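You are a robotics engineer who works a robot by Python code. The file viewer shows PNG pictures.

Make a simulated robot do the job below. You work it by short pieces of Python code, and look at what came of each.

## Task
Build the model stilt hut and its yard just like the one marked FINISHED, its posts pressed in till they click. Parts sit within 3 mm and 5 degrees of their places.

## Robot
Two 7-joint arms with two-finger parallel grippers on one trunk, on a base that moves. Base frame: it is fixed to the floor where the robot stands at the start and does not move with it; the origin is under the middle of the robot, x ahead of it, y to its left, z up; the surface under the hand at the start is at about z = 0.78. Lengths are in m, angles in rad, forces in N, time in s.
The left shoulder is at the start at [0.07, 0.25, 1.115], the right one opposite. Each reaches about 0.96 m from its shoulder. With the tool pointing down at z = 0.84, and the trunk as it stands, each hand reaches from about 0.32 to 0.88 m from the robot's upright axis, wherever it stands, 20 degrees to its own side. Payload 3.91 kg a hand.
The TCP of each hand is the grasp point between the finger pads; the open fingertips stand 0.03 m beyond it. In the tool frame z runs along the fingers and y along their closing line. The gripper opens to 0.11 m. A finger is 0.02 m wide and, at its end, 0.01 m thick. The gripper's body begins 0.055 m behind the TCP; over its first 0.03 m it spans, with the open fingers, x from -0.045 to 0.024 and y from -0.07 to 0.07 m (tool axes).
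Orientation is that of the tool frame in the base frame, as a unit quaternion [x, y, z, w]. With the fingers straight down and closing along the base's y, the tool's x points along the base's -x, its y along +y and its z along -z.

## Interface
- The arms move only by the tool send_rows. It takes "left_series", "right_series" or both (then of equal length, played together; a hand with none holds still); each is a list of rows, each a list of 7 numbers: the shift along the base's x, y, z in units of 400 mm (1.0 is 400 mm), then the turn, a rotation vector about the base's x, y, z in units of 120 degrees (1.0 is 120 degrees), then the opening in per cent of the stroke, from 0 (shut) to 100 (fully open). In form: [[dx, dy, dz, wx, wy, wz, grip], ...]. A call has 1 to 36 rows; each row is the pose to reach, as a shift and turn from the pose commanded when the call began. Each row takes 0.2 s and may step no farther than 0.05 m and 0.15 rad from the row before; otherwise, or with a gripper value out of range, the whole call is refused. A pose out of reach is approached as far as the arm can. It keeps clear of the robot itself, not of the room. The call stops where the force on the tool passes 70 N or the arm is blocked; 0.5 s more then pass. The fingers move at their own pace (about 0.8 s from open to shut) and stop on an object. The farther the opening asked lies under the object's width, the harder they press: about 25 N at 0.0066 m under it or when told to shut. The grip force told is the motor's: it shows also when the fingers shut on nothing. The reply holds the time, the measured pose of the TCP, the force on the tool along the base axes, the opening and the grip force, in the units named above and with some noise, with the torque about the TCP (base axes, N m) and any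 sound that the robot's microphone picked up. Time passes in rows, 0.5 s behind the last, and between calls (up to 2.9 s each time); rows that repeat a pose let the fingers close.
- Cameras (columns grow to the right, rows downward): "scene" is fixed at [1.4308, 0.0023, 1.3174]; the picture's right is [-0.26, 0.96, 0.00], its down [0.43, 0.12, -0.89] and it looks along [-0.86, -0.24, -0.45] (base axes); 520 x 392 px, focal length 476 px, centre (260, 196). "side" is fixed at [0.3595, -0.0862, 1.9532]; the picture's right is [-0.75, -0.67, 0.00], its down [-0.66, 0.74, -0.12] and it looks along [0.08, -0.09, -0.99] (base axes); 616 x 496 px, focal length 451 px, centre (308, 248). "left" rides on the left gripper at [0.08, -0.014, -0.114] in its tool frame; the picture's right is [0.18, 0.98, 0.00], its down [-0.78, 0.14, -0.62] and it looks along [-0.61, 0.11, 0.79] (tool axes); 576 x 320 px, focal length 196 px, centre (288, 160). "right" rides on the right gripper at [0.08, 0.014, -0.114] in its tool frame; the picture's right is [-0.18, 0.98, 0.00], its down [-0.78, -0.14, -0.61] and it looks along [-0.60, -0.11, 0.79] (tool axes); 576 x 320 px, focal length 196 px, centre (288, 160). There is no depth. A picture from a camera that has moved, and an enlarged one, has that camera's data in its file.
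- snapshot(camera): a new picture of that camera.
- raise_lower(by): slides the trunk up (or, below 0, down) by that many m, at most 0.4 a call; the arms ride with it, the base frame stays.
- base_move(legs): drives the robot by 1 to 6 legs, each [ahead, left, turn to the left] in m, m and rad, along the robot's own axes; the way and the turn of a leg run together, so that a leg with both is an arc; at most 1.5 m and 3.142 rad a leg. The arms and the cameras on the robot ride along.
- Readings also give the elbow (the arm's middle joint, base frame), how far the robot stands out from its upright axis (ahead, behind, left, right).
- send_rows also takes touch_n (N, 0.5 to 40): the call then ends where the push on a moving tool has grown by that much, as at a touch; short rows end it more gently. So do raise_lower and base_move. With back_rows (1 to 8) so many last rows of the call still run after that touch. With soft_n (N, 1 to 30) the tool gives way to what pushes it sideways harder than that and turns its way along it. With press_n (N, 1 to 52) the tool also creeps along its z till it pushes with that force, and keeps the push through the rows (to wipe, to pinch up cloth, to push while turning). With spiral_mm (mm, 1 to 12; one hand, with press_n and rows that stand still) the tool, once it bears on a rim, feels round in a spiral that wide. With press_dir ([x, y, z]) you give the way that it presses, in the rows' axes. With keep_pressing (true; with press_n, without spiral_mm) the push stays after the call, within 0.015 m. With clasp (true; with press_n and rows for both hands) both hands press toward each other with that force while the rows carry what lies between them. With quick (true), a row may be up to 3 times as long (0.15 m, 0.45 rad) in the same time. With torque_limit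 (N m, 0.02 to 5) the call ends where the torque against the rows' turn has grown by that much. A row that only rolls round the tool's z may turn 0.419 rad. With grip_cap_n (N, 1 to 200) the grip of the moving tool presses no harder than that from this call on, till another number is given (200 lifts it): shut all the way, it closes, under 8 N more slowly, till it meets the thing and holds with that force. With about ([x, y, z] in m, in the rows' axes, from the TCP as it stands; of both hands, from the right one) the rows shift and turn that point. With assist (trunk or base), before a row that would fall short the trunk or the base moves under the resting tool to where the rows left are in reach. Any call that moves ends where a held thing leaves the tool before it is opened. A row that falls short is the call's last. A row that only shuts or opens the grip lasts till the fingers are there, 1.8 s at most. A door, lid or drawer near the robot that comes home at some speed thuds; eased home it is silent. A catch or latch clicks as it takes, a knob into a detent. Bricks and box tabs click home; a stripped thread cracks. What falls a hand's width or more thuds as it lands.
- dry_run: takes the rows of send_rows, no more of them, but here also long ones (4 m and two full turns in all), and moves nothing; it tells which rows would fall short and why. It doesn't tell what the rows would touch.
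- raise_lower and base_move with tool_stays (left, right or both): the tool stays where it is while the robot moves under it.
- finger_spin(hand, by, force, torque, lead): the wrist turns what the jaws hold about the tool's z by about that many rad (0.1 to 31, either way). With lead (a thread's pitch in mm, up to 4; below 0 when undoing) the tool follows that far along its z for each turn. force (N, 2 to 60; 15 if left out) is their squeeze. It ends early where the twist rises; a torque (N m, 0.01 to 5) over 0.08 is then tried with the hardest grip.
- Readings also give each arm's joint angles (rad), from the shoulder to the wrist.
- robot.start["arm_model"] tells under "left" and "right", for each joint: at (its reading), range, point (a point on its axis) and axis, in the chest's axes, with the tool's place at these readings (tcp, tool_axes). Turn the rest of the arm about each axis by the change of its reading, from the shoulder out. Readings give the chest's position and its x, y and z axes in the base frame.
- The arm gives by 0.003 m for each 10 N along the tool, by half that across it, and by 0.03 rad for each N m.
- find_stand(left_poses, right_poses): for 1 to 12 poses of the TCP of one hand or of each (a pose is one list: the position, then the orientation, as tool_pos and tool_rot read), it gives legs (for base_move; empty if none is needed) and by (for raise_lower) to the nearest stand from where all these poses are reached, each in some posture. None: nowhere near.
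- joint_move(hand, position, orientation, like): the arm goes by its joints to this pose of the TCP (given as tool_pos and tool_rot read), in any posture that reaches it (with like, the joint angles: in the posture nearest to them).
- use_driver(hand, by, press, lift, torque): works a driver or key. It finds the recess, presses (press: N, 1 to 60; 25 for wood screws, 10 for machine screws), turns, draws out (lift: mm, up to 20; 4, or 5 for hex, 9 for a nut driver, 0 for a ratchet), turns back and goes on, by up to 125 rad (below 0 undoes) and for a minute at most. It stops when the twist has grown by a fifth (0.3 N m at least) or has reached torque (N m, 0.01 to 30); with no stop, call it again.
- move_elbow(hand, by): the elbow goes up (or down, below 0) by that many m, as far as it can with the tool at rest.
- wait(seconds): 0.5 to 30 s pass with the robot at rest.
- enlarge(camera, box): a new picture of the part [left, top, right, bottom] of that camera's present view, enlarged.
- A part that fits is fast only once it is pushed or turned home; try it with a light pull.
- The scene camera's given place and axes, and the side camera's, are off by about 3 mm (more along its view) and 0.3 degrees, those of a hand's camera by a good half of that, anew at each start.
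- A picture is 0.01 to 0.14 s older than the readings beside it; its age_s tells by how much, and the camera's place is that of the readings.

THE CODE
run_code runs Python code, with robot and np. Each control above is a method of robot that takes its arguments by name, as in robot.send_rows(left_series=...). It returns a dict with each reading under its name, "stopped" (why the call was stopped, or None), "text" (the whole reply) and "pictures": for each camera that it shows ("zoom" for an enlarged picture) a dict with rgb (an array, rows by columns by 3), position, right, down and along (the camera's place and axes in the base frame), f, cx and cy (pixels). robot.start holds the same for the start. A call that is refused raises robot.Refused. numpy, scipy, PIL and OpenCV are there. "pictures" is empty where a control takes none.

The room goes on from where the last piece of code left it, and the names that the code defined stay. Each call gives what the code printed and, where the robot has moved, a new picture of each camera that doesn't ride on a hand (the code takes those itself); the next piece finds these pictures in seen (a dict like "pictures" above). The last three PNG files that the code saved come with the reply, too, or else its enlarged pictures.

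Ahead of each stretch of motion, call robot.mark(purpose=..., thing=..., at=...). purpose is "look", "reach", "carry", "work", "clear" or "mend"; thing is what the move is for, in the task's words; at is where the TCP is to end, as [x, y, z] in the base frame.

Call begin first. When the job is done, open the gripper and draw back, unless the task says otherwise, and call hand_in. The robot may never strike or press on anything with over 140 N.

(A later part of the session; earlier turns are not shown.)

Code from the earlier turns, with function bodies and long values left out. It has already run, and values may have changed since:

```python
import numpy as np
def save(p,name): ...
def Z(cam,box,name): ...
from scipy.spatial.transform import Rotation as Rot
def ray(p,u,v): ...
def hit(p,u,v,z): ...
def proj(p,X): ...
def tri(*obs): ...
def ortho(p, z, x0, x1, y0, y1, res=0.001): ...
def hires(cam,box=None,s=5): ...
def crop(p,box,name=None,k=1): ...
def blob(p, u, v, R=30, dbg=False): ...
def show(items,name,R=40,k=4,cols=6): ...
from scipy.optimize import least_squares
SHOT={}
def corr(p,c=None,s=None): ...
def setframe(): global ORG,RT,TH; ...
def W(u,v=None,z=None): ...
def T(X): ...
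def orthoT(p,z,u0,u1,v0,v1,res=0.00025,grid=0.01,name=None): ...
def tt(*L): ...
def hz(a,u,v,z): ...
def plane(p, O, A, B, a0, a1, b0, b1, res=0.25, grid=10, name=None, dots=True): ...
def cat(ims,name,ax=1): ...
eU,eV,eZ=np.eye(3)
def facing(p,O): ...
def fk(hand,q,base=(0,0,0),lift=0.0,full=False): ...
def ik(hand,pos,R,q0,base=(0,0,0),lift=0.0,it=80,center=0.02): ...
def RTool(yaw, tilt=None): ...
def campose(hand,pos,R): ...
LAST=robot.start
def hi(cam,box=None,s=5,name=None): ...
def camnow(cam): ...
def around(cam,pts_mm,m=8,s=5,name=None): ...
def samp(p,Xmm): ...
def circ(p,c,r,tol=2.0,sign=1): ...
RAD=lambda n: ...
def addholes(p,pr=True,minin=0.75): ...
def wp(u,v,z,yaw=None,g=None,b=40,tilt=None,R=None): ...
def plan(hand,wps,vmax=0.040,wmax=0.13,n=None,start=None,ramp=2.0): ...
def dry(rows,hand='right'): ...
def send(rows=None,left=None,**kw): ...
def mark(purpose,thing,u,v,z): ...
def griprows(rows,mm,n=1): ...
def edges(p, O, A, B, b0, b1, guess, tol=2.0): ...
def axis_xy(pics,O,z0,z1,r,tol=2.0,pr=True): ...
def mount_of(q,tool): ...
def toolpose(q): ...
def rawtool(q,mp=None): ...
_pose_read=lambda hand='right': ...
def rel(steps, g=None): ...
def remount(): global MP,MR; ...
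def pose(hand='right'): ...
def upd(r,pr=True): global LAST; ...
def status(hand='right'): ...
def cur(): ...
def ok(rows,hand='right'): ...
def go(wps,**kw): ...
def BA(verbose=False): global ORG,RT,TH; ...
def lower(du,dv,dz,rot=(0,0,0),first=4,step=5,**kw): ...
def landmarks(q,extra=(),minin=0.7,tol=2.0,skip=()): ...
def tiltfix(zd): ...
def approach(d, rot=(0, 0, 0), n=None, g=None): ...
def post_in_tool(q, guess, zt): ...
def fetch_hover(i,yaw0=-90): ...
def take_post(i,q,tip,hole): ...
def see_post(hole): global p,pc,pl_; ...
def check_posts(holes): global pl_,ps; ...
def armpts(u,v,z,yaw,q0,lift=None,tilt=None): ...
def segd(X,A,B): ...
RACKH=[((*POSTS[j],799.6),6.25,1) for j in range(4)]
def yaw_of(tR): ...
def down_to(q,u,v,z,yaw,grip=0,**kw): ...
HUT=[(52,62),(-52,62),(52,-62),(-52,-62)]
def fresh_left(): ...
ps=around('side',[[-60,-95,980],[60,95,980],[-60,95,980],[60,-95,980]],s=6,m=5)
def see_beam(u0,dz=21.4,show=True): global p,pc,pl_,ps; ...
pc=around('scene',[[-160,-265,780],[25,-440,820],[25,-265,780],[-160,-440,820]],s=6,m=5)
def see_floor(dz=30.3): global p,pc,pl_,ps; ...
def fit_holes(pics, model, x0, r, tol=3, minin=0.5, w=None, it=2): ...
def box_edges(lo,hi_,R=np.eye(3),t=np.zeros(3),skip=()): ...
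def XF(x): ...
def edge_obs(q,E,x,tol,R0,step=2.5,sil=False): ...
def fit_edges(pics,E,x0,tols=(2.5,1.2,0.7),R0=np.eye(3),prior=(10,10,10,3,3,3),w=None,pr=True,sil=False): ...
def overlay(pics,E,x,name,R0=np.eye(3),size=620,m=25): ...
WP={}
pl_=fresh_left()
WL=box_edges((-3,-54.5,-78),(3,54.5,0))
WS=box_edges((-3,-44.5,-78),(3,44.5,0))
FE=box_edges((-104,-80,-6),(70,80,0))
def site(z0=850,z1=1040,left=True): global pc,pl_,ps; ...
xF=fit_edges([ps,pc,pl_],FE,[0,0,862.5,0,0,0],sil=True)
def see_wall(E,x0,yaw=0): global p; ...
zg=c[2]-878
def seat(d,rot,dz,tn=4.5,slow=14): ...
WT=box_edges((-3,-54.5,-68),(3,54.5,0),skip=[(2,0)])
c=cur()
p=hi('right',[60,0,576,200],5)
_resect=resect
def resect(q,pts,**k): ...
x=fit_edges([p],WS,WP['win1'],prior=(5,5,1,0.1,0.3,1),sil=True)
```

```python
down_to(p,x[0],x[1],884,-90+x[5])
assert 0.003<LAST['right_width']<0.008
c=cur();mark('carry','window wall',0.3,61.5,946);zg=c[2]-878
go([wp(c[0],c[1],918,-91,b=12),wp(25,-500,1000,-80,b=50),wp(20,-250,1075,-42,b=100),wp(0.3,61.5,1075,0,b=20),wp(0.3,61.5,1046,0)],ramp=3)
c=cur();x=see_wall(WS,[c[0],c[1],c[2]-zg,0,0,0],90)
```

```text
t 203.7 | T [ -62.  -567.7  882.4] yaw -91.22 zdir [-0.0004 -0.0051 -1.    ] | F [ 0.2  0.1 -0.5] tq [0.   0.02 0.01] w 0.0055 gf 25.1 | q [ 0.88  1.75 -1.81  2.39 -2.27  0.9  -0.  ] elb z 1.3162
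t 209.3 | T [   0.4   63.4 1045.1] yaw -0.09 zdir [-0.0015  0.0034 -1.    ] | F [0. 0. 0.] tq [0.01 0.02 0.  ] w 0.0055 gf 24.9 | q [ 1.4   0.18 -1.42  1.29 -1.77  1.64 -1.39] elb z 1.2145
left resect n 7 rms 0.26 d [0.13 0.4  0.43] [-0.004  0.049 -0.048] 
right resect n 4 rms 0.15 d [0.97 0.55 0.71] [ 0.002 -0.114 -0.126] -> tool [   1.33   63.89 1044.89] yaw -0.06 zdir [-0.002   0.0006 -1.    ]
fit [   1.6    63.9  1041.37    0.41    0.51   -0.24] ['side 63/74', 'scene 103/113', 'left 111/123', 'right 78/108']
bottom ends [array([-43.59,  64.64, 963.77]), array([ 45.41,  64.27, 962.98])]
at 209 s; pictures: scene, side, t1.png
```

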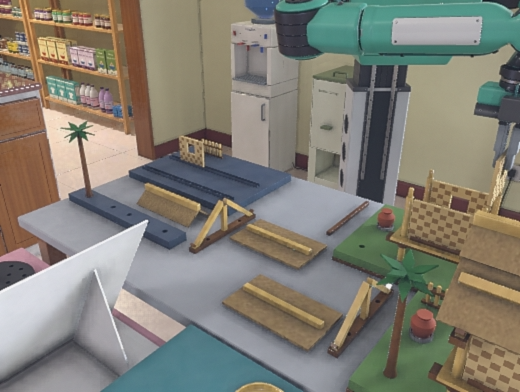

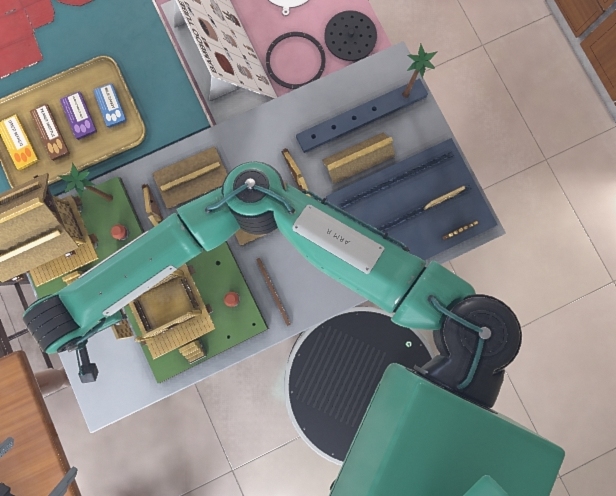

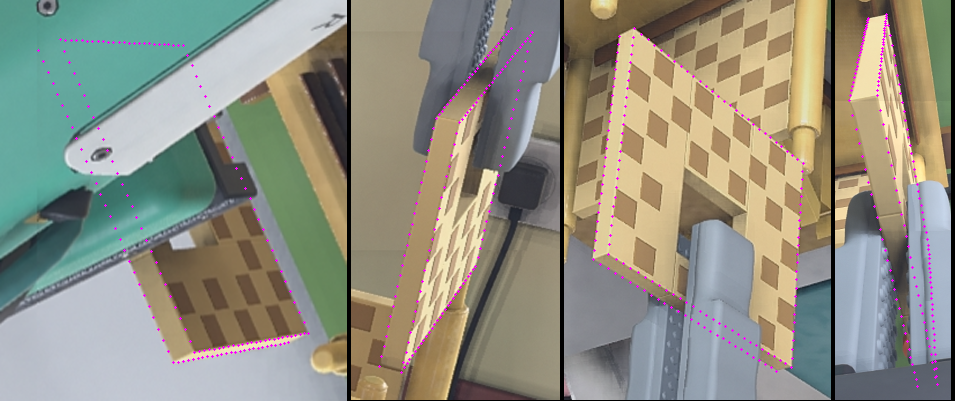

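```python
seat((-1.3,-2.6),(-0.35,-0.4,0.07),-102.5)
R90=Rot.from_euler('z',90,degrees=True).as_matrix()
c=cur();site(860,970);WTS=box_edges((-3,-44.5,-68),(3,44.5,0),skip=[(2,0)]);x=fit_edges([ps,pc,pl_],WTS,[c[0],c[1],c[2]-zg,0,0,0],R0=R90,prior=(4,4,3,.3,.3,1),sil=True)
overlay([ps,pc,pl_],WS,x,'t1',R90,size=400)
```

```text
t 214.2 | T [ -0.4  59.8 951.9] yaw -0.05 zdir [ 0.005  -0.0067 -1.    ] | F [-0.6  0.5  0.2] tq [-0.02 -0.04 -0.01] w 0.0055 gf 24.8 | q [ 1.3   0.17 -1.49  1.24 -1.84  1.52 -1.41] elb z 1.1718
   >> stopped in row 16 (right hand): the force on the tool changed by as much as was asked; the commanded pose now lies on the row's line, as far along as the tool got
left resect n 7 rms 0.29 d [0.4  0.53 0.48] [ 0.014  0.019 -0.049] 
fit [  0.45  59.78 948.44  -0.48   0.43  -0.49] ['side 33/46', 'scene 25/33', 'left 44/62']
at 214 s; pictures: scene, side, t1.png
```

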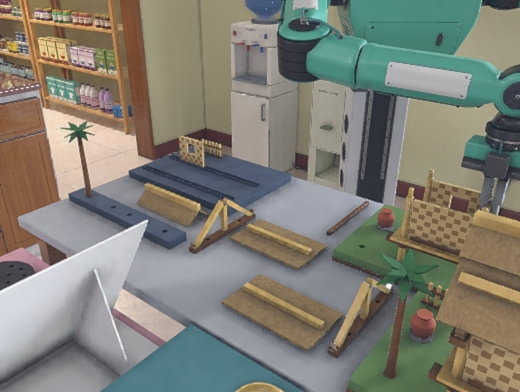

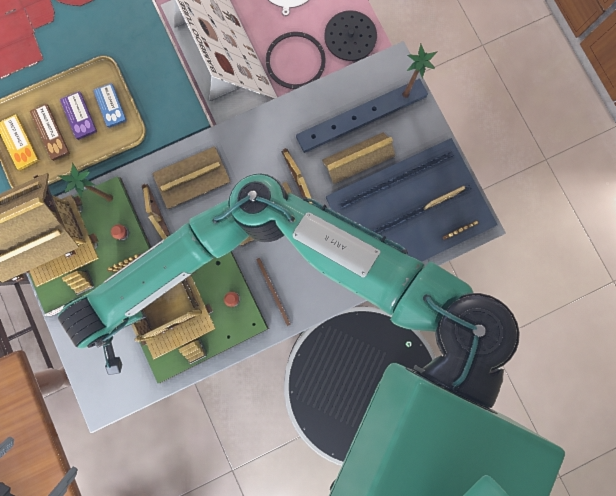

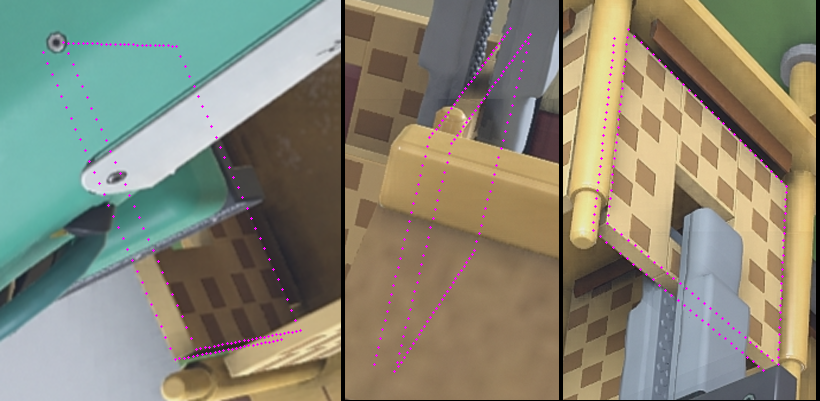

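```python
mark('mend','window wall',0.3,61.5,945)
d=(0,1.8);r_=(0.25,0,0.15)
send(rel([(0,1.2,1.0,*r_),(*d,0.8,*r_),(*d,-1.5,*r_),(*d,-4,*r_),(*d,-7,*r_),(*d,-9.5,*r_)]),touch_n=4.5)
c=cur();site(860,970);x=fit_edges([ps,pc,pl_],WTS,[c[0],c[1],c[2]-3.5,0,0,0],R0=R90,prior=(4,4,3,.3,.3,1),sil=True)
overlay([ps,pc,pl_],WS,x,'t1',R90,size=400)
```

```text
t 216.1 | T [ -0.3  62.8 945.4] yaw -0.15 zdir [ 0.0047 -0.0081 -1.    ] | F [-0.2 -0.5  1.1] tq [-0.04 -0.04 -0.01] w 0.0055 gf 24.7 | q [ 1.29  0.16 -1.5   1.22 -1.85  1.5  -1.42] elb z 1.1687
   >> stopped in row 6 (right hand): the force on the tool changed by as much as was asked; the commanded pose now lies on the row's line, as far along as the tool got
left resect n 7 rms 0.24 d [0.28 0.51 0.46] [ 0.005  0.033 -0.052] 
fit [  2.04  61.87 940.15   1.46   1.49  -1.95] ['side 23/45', 'scene 10/23', 'left 60/75']
at 216 s; pictures: scene, side, t1.png
```

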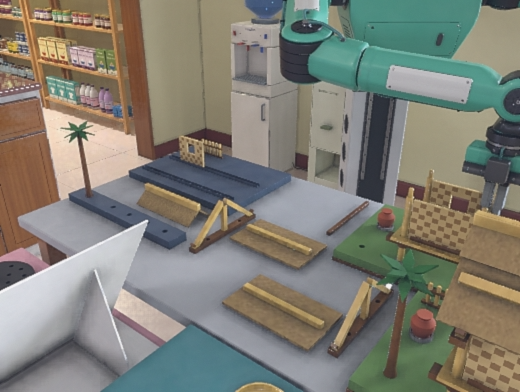

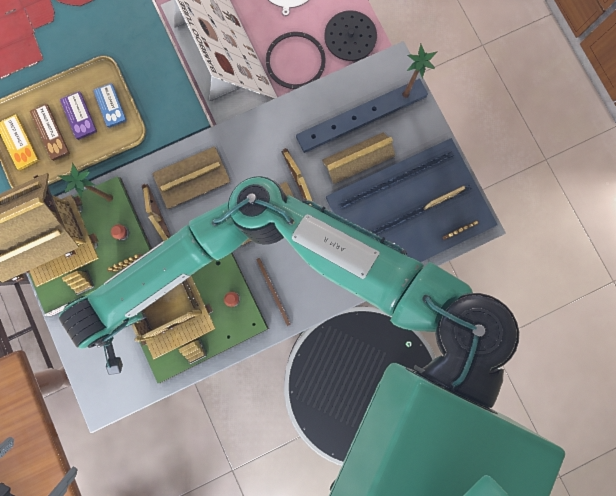

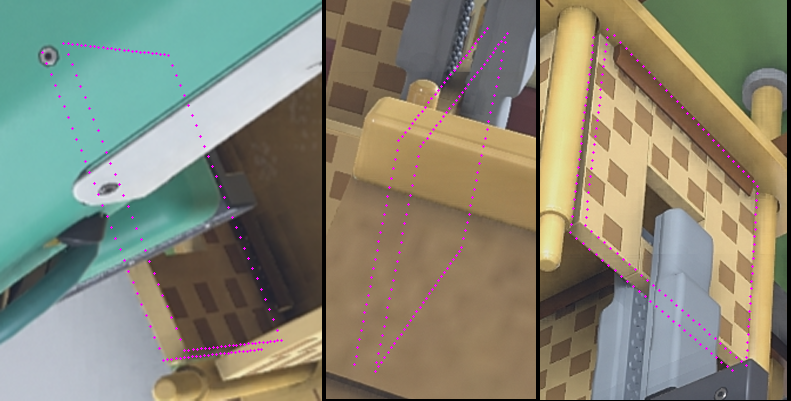

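```python
c=cur();mark('clear','window wall',c[0],c[1],1010)
send(rel([(0,0,0)],30))
mark('reach','window wall',-65,-728,883)
go([wp(c[0],c[1],1025,0,b=25),wp(20,-430,1000,-62,b=150),wp(-60,-715,945,-91,b=20),wp(-65,-728,912,-91)])
p=hi('right',[60,0,576,200],5)
xw=fit_edges([p],WS,[-65,-728,878,0,0,-0.95],prior=(5,5,1,0.1,0.3,1),sil=True)
plane(p,[-65,-728,878],-eV,eU,-65,65,-12,12,0.11,5,'t2')
site(860,970)
plane(ps,[0,0,941],-eV,eU,-90,90,-80,80,0.2,10,'t1')
plane(pl_,[0,64.5,0],eU,eZ,-70,70,850,970,0.2,10,'t3')
```

```text
t 216.7 | T [ -0.2  62.9 945.3] yaw -0.14 zdir [ 0.0046 -0.0093 -0.9999] | F [-0.4  0.2  0.4] tq [-0.    0.03  0.  ] w 0.0302 gf 0.1 | q [ 1.29  0.16 -1.5   1.22 -1.85  1.51 -1.42] elb z 1.1687
t 222.9 | T [ -66.2 -729.3  910.8] yaw -90.48 zdir [ 0.0086 -0.0033 -1.    ] | F [ 0.5 -0.4 -0.2] tq [-0.   -0.04  0.  ] w 0.0302 gf 0.1 | q [ 0.93  2.18 -1.94  2.26 -1.95  0.64 -0.7 ] elb z 1.4014
fit [ -64.42 -727.24  878.17   -0.02   -0.05   -1.02] ['right 134/136']
left resect n 8 rms 0.25 d [ 0.49 -0.17 -0.04] [-0.    -0.051 -0.014]
at 223 s; pictures: scene, side, t2.png, t1.png, t3.png
```

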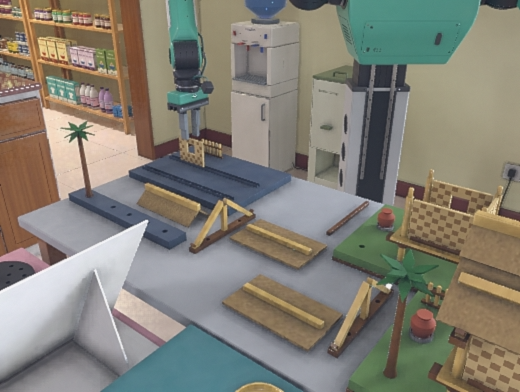

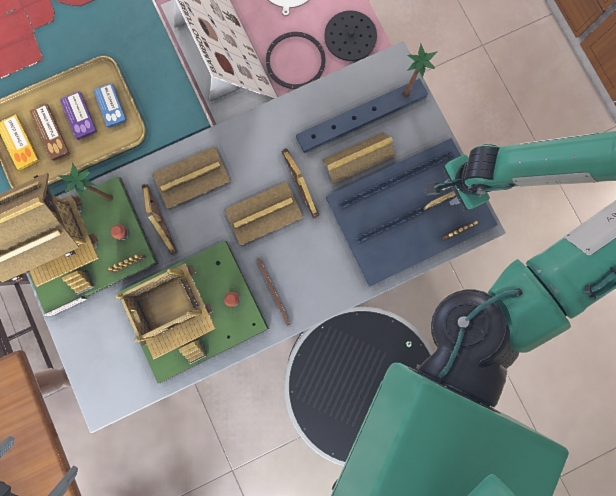

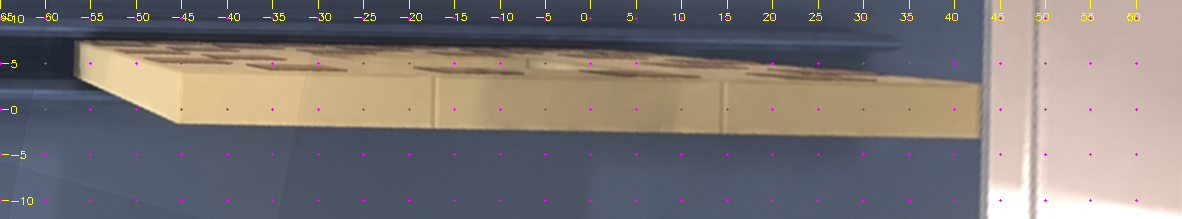

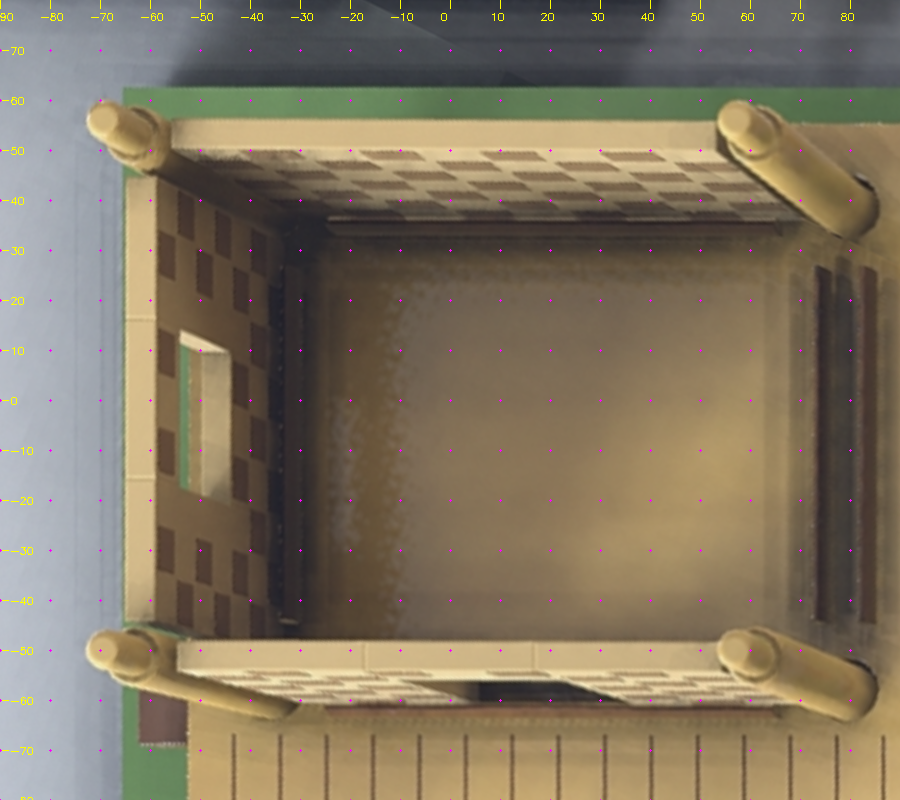

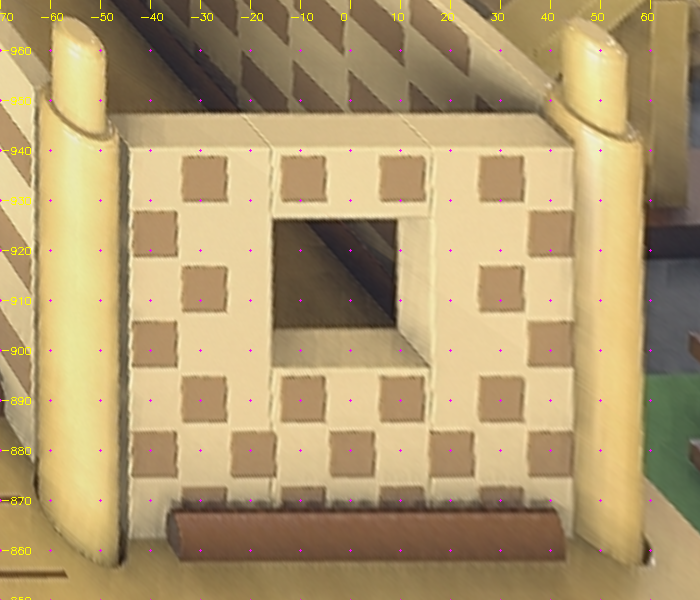

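```python
down_to(p,xw[0],xw[1],884,-90+xw[5])
assert 0.003<LAST['right_width']<0.008
c=cur();mark('carry','window wall',0.3,-62.5,946);zg=c[2]-878
go([wp(c[0],c[1],925,-91,b=20),wp(30,-560,1020,-68,b=90),wp(20,-280,1075,-30,b=100),wp(0.3,-62.5,1075,0,b=20),wp(0.3,-62.5,1046,0)],ramp=3)
c=cur();x=see_wall(WS,[c[0],c[1],c[2]-zg,0,0,0],90)
```

```text
t 224.6 | T [ -63.6 -727.   886.3] yaw -90.94 zdir [-0.0065 -0.0009 -1.    ] | F [-0.4  0.4  2.5] tq [0.02 0.04 0.01] w 0.005 gf 25.2 | q [ 0.97  2.11 -2.02  2.22 -2.    0.63 -0.63] elb z 1.3815
t 230.3 | T [  -0.3  -62.5 1045.1] yaw -0.46 zdir [-0.0045  0.0028 -1.    ] | F [-0.5  0.1  0.8] tq [-0.01 -0.01  0.  ] w 0.005 gf 24.7 | q [ 1.28  0.48 -1.31  1.72 -1.8   1.72 -1.28] elb z 1.1825
left resect n 6 rms 0.27 d [ 1.15 -0.09 -0.15] [0.009 0.106 0.006] 
right resect n 4 rms 0.11 d [-0.24  0.21  0.35] [-0.004  0.038 -0.075] -> tool [   0.04  -62.68 1044.97] yaw -0.38 zdir [-0.0045  0.0025 -1.    ]
fit [   1.29  -62.51 1034.99    0.26    0.92   -0.57] ['side 33/63', 'scene 66/100', 'left 82/99', 'right 52/108']
bottom ends [array([-44.45, -61.7 , 957.71]), array([ 44.54, -62.59, 956.29])]
at 230 s; pictures: scene, side, t1.png
```

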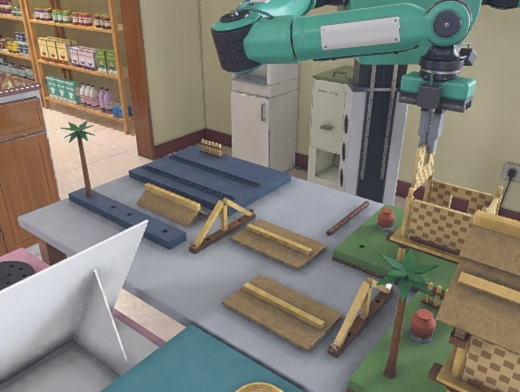

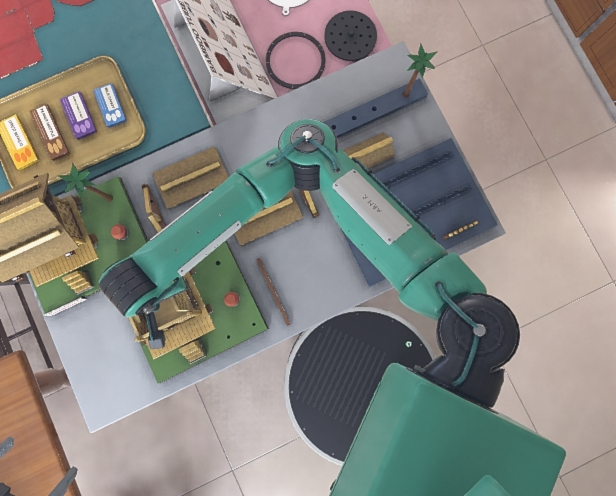

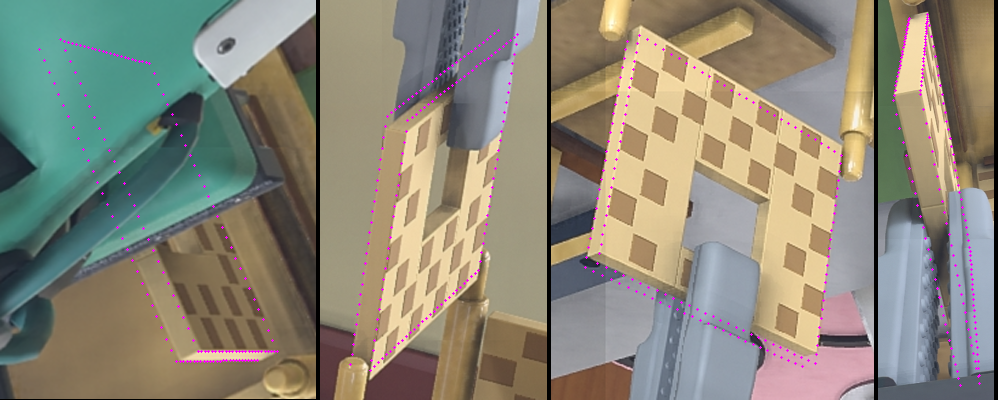

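```python
x=fit_edges([ps,pc,pl_,p],WS,[0.5,-62.5,1031.5,0,0.3,-0.4],(3,1.5,0.8),R90,prior=(4,4,3,1,1,1),w=[1,1,1,0.6],sil=True)
R,t=XF(x);print([(R@R90@np.array([0,s*44.5,-78])+t).round(2) for s in(1,-1)])
overlay([ps,pc,pl_,p],WS,x,'t1',R90,size=520)
```

```text
fit [   1.32  -62.4  1031.42    0.17    1.05   -0.59] ['side 62/66', 'scene 106/116', 'left 117/128', 'right 82/112']
[array([-44.6 , -61.71, 954.25]), array([ 44.38, -62.63, 952.62])]
at 230 s; pictures: t1.png
```

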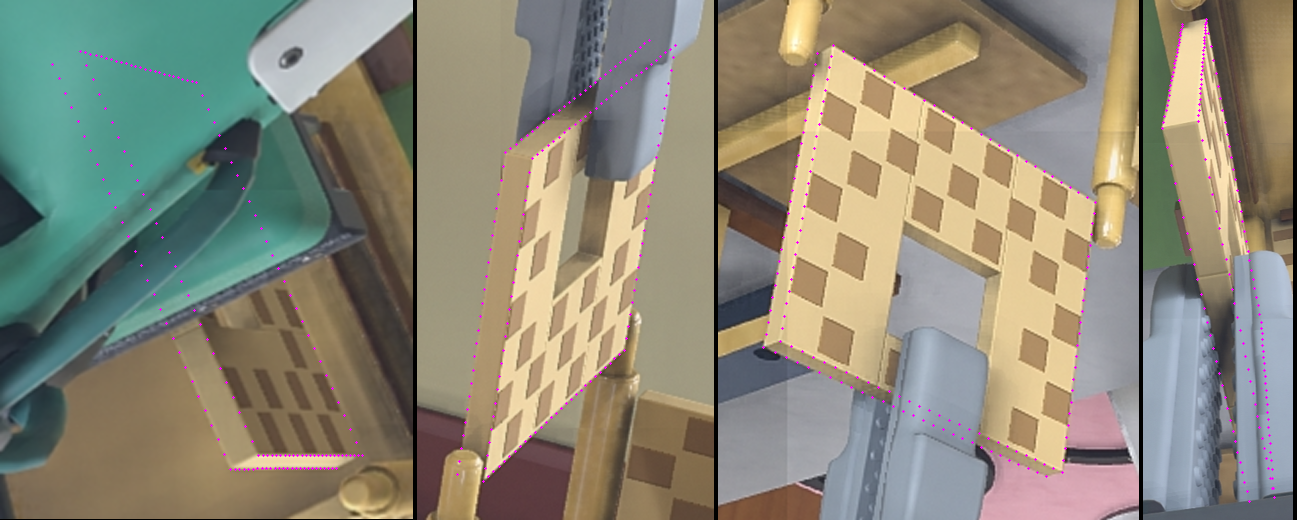

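```python
seat((-1.2,0.0),(-0.1,-0.9,0.42),-78,slow=6)
c=cur();site(860,970);x=fit_edges([ps,pc,pl_],WS,[c[0]+1,c[1],c[2]-13.6,0,0,0],R0=R90,prior=(4,4,3,.5,.5,1),sil=True)
R,t=XF(x);print([(R@R90@np.array([0,s*44.5,-78])+t).round(2) for s in(1,-1)])
p=hi('right',[160,0,400,200],5)
overlay([ps,pc,pl_,p],WS,x,'t1',R90,size=500)
```

```text
t 234.1 | T [ -1.3 -62.6 965.7] yaw 0.19 zdir [ 0.0145  0.0044 -0.9999] | F [ 0.  -0.3 -0.3] tq [0.01 0.01 0.02] w 0.005 gf 24.9 | q [ 1.19  0.48 -1.39  1.69 -1.92  1.61 -1.31] elb z 1.1501
left resect n 7 rms 0.22 d [ 1.23  0.05 -0.08] [0.018 0.085 0.005] 
fit [ -1.28 -61.46 952.45   0.11  -0.4    0.63] ['side 35/51', 'scene 48/88', 'left 78/103']
[array([-45.23, -61.8 , 874.14]), array([ 43.76, -60.81, 874.76])]
at 234 s; pictures: scene, side, t1.png
```

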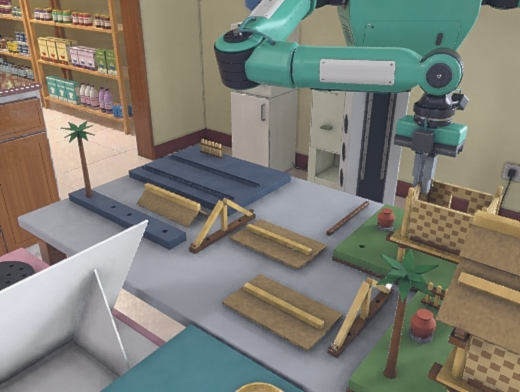

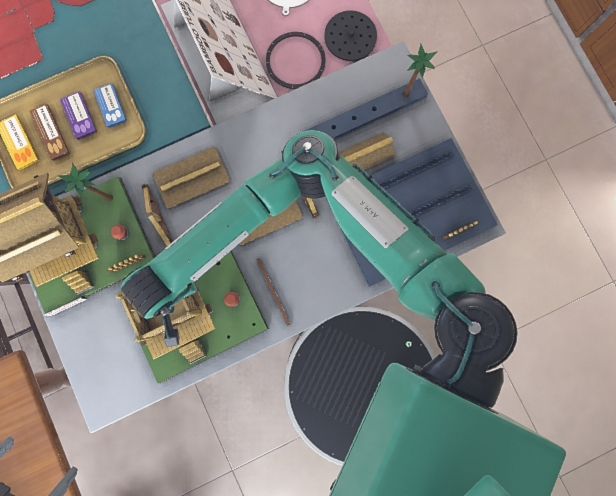

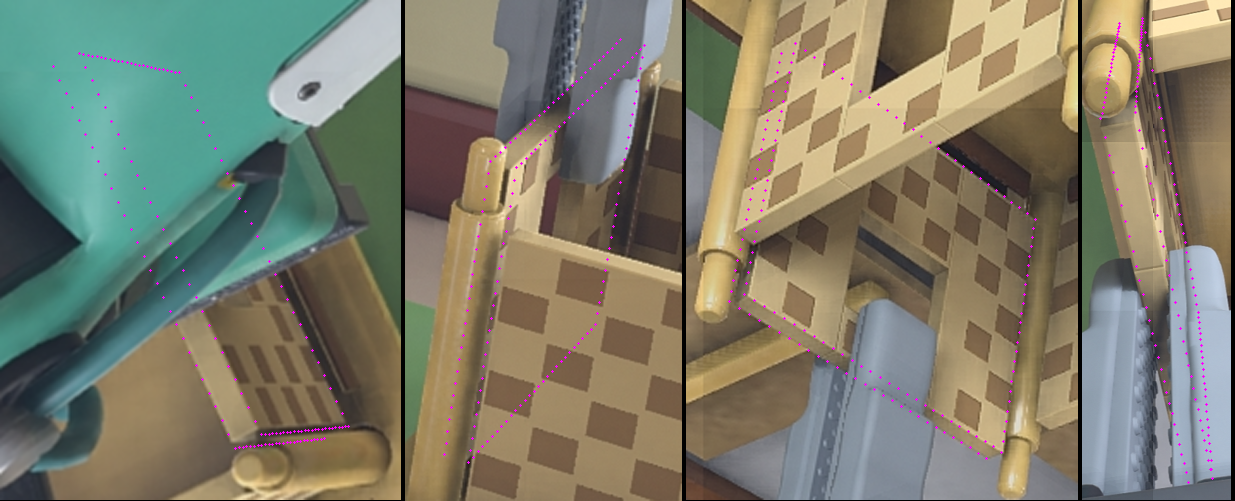

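```python
d=(0.3,-0.5);r_=(0,0,-0.25)
send(rel([(*d,z,*r_) for z in(-1.5,-4,-7,-10,-13.5)]),touch_n=4.5)
```

```text
t 236.2 | T [ -1.4 -62.2 955.2] yaw 0.05 zdir [ 0.0126  0.0042 -0.9999] | F [ 0.4  0.5 -0.1] tq [ 0.   -0.01  0.02] w 0.005 gf 24.9 | q [ 1.18  0.48 -1.4   1.68 -1.93  1.59 -1.31] elb z 1.1446
   >> stopped in row 5 (right hand): the force on the tool changed by as much as was asked; the commanded pose now lies on the row's line, as far along as the tool got
at 236 s; pictures: scene, side
```

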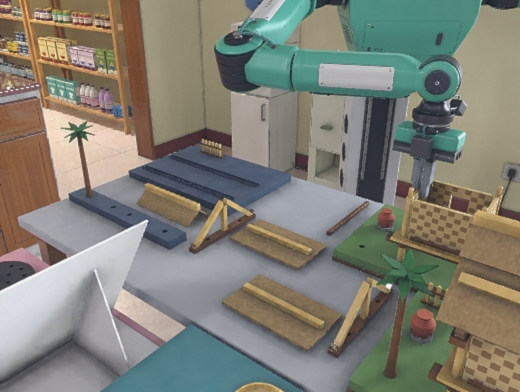

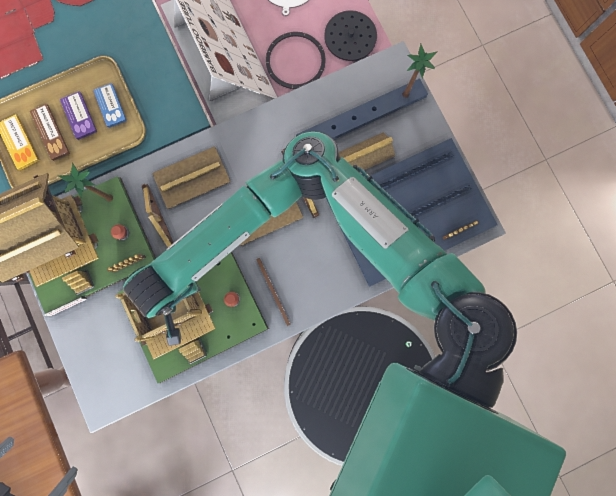

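```python
c=cur();mark('clear','window wall',c[0],c[1],1010)
send(rel([(0,0,0)],30))
mark('reach','fence',-155.5,-736.5,843)
go([wp(c[0],c[1],1025,0,b=25),wp(10,-470,975,-55,b=150),wp(-140,-736,905,-91,b=25),wp(-155.5,-736.5,880,-91)])
p=hi('right',[100,0,476,200],5);save(crop(p,[0,0,1880,1000],None,0.6),'t1.png')
cat([plane(p,[-155.5,-736.5,z],-eV,eU,-55,55,-10,10,0.1,5) for z in(842,804)],'t2',0)
site(860,970)
plane(ps,[0,0,941],-eV,eU,-90,90,-80,80,0.2,10,'t3')
```

```text
t 236.7 | T [ -0.6 -61.2 954.5] yaw 0.10 zdir [ 0.0125  0.0035 -0.9999] | F [-0.6 -0.3  0. ] tq [ 0.03 -0.02  0.01] w 0.03 gf 0.1 | q [ 1.18  0.47 -1.4   1.68 -1.93  1.6  -1.31] elb z 1.1454
t 242.3 | T [-156.4 -739.2  879.4] yaw -91.11 zdir [-0.0042 -0.0029 -1.    ] | F [-0.2 -0.3  0. ] tq [0.05 0.   0.01] w 0.03 gf 0.0 | q [ 0.87  2.16 -2.22  2.33 -2.44  0.48 -0.32] elb z 1.4085
left resect n 6 rms 0.27 d [ 0.25  0.1  -0.11] [ 0.061 -0.015 -0.112]
at 242 s; pictures: scene, side, t1.png, t2.png, t3.png
```

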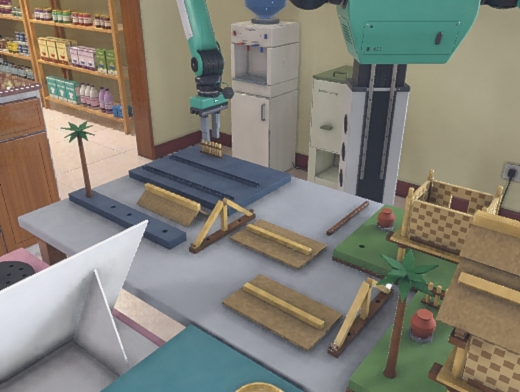

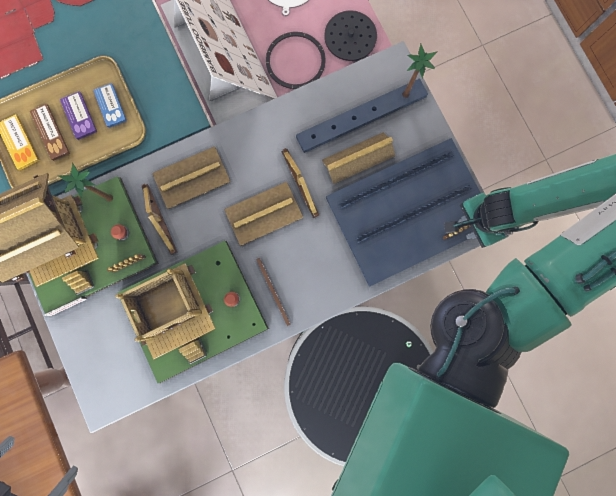

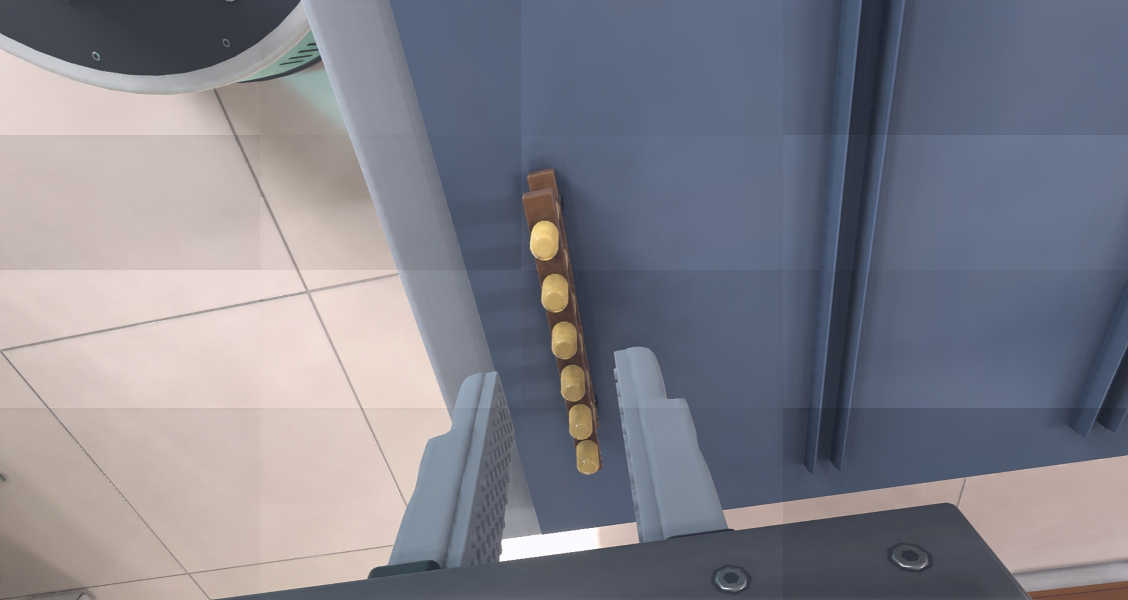

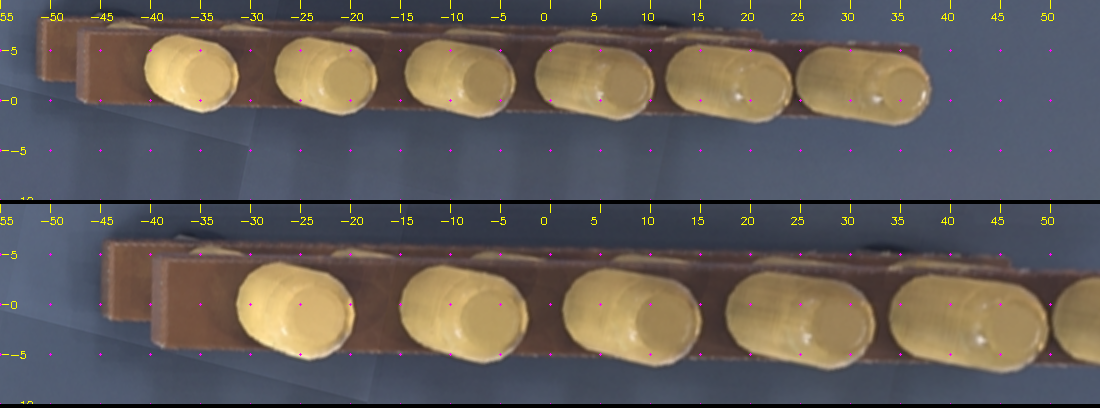

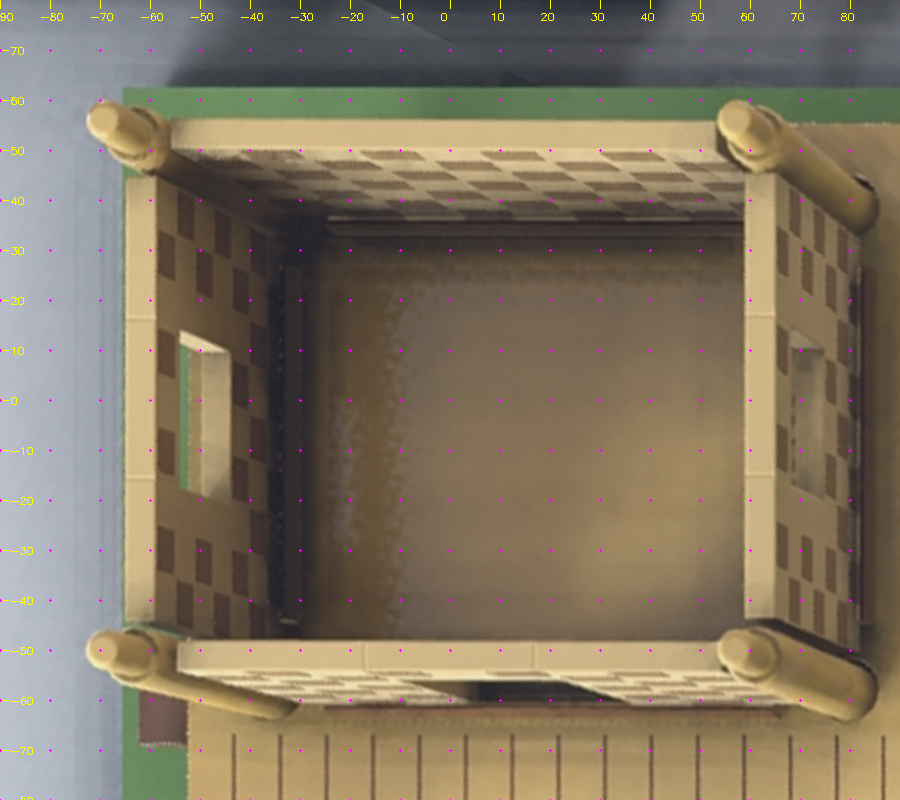

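```python
down_to(p,-153.8,-737.1,842,-91.06)
assert 0.005<LAST['right_width']<0.011
c=cur();mark('carry','fence',-135,-125,847);zg=c[2]-800
go([wp(c[0],c[1],890,-91,b=18),wp(-40,-600,905,-90.7,b=90),wp(-40,-400,905,-90.4,b=90),wp(-135,-200,905,-90,b=40),wp(-135,-125,900,-90,b=18),wp(-135,-125,872,-90)],ramp=3)
def see_fence():
    global p,pl_,ps,pc
    B=[[u,v,z] for u in(-150,-120) for v in(-175,-75) for z in(800,880)]
    ps=around('side',B,s=6,m=3);pc=around('scene',B,s=6,m=3)
    pl_=around('left',B+[[-160,-185,805],[-52,62,961],[52,62,961],[52,-62,961],[-52,-62,961]],s=6,m=3);resect(pl_,landmarks(pl_,tol=3,minin=0.6,extra=[((*h,961),2.7,0) for h in HUT]))
    p=hi('right',[100,0,576,200],5)
    cat([plane(q,[-135,-125,0],-eV,eZ,-55,55,795,875,0.2,5) for q in(pl_,pc)],'t1');save(crop(p,[0,0,2380,1000],None,0.5),'t2.png')
see_fence()
```

```text
t 243.9 | T [-153.6 -736.   843.5] yaw -90.93 zdir [ 0.0003  0.0026 -1.    ] | F [-1.  -0.3 -0.1] tq [0.01 0.03 0.04] w 0.0069 gf 24.7 | q [ 1.01  2.09 -2.36  2.26 -2.53  0.49 -0.24] elb z 1.3678
t 249.2 | T [-134.1 -124.4  871.5] yaw -90.14 zdir [ 0.008   0.0013 -1.    ] | F [-0.2  0.8  0.1] tq [-0.02  0.01  0.05] w 0.0069 gf 24.9 | q [ 1.1   0.48 -1.65  1.95 -2.09  1.46  0.62] elb z 1.1119
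left resect n 4 rms 0.13 d [ 0.38 -0.07  0.77] [ 0.101  0.106 -0.04 ]
at 249 s; pictures: scene, side, t1.png, t2.png
```

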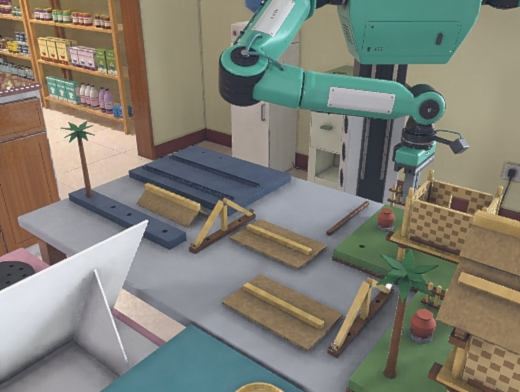

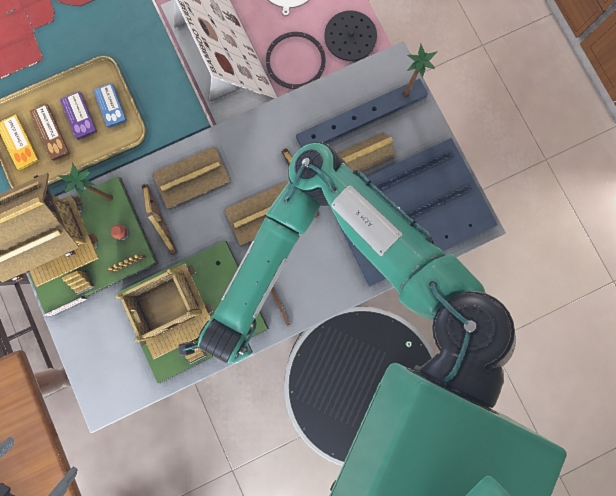

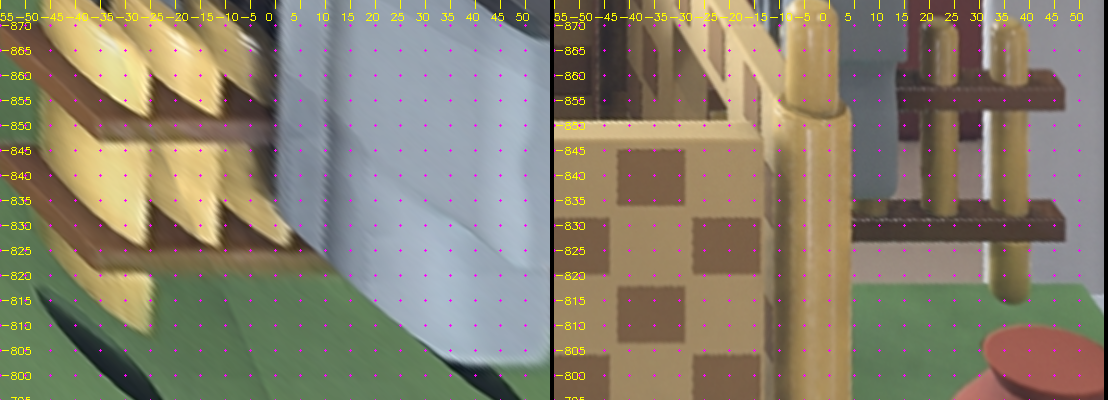

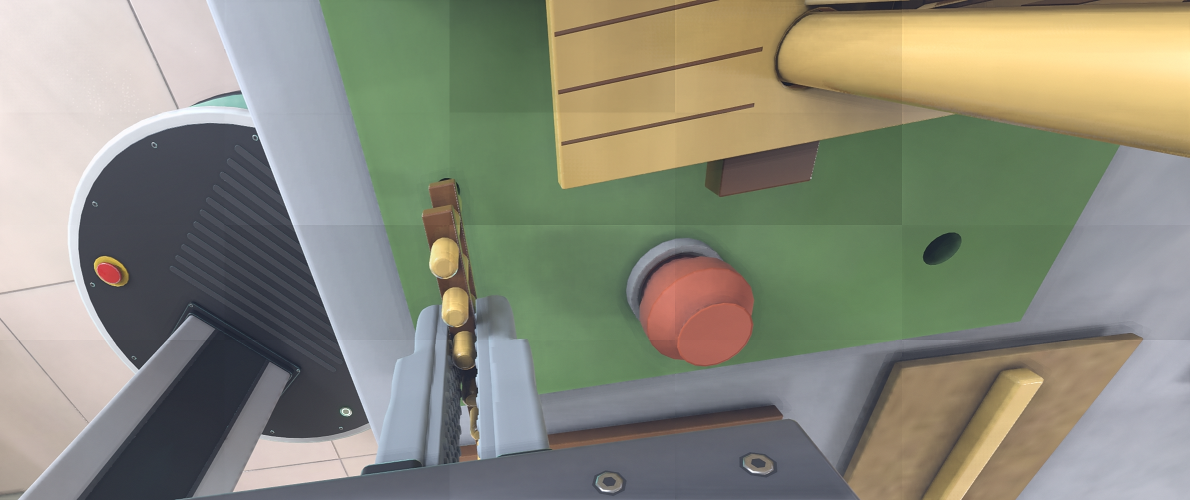

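```python
PE=box_edges((-160,-185,785),(90,115,805.2),skip=[(2,0)])
def self_fix(q,items,prior=(0.001,0.005)):
    # own pose error of a hand picture from known edges [(E,x)] and holes
    lm=landmarks(q,minin=0.6,tol=2.5,extra=[((*h,961),2.7,0) for h in HUT]);pr=np.array([prior[0]]*3+[prior[1]]*3)
    for tol in(2.5,1.0):
        D=[]
        for E,x in items:
            c,o=edge_obs(q,E,np.array(x,float),tol,np.eye(3),step=4,sil=True)
            if o: M,uv,nr,k=[np.array(a) for a in zip(*o)];R,t=XF(np.array(x,float));D.append((W((M@R.T+t)/1000),uv,nr,k))
        def f(d):
            c=corr(q,None,d);r=[((proj(c,X)-uv)*nr).sum(1)/k/0.5 for X,uv,nr,k in D]+[(proj(c,W(a/1000))-b)/0.6 for a,b in lm]
            return np.concatenate(r+[d/pr])
        s=least_squares(f,SHOT.get(q['shot'],np.zeros(6)),x_scale=1e-3,loss='cauchy',f_scale=tol);SHOT[q['shot']]=s.x
    print(q['cam'],'fix: holes',len(lm),'edge pts',sum(len(d[0]) for d in D),'inl',(np.abs(s.fun)<0.6).sum(),(s.x[:3]*1000).round(2),np.degrees(s.x[3:]).round(2),toolpose(q)[0].round(2) if q['cam']=='right' else '')
KN=[(PE,[0,0,0,0,0,0]),(FE,xF)]
self_fix(p,KN);self_fix(pl_,KN)
FN_=box_edges((-4,-45,0),(4,45,4))+box_edges((-4,-45,24),(4,45,28.5))
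ims=[plane(q,[*h,0],facing(q,[*h,0]),eZ,-14,14,798,850,0.1,2) for q,h in((pl_,(-135,-90)),(pc,(-135,-160)))]
ims+=[plane(p,[-135,-90,z],-eV,eU,-16,16,-10,10,0.1,2) for z in(805.2,870.5)]
cat(ims,'t1')
```

```text
right fix: holes 1 edge pts 135 inl 136 [-0.66  0.37  0.14] [ 0.07  0.03 -0.15] [-134.76 -124.56  871.52]
left fix: holes 7 edge pts 199 inl 153 [ 0.56 -0.3   1.06] [ 0.11  0.09 -0.11]
at 249 s; pictures: t1.png
```

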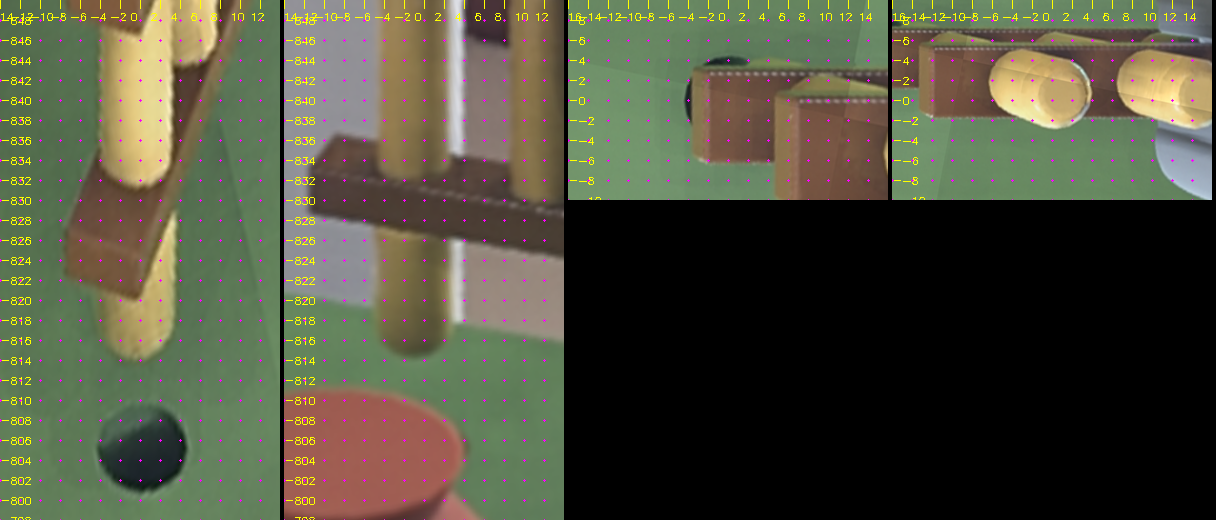

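```python
lower(-0.3,0.8,-26,(0,0.3,0.1),first=3,step=4,touch_n=5)
see_fence()
```

```text
t 251.4 | T [-136.2 -123.1  847.8] yaw -89.92 zdir [-0.0017 -0.0013 -1.    ] | F [ 0.5 -0.1  0.5] tq [0.   0.   0.04] w 0.0069 gf 25.2 | q [ 1.06  0.46 -1.66  1.91 -2.11  1.43  0.6 ] elb z 1.1019
   >> stopped in row 7 (right hand): the force on the tool changed by as much as was asked; the commanded pose now lies on the row's line, as far along as the tool got
left resect n 3 rms 0.16 d [ 0.35 -0.28 -0.01] [0.085 0.107 0.003]
at 251 s; pictures: scene, side, t1.png, t2.png
```

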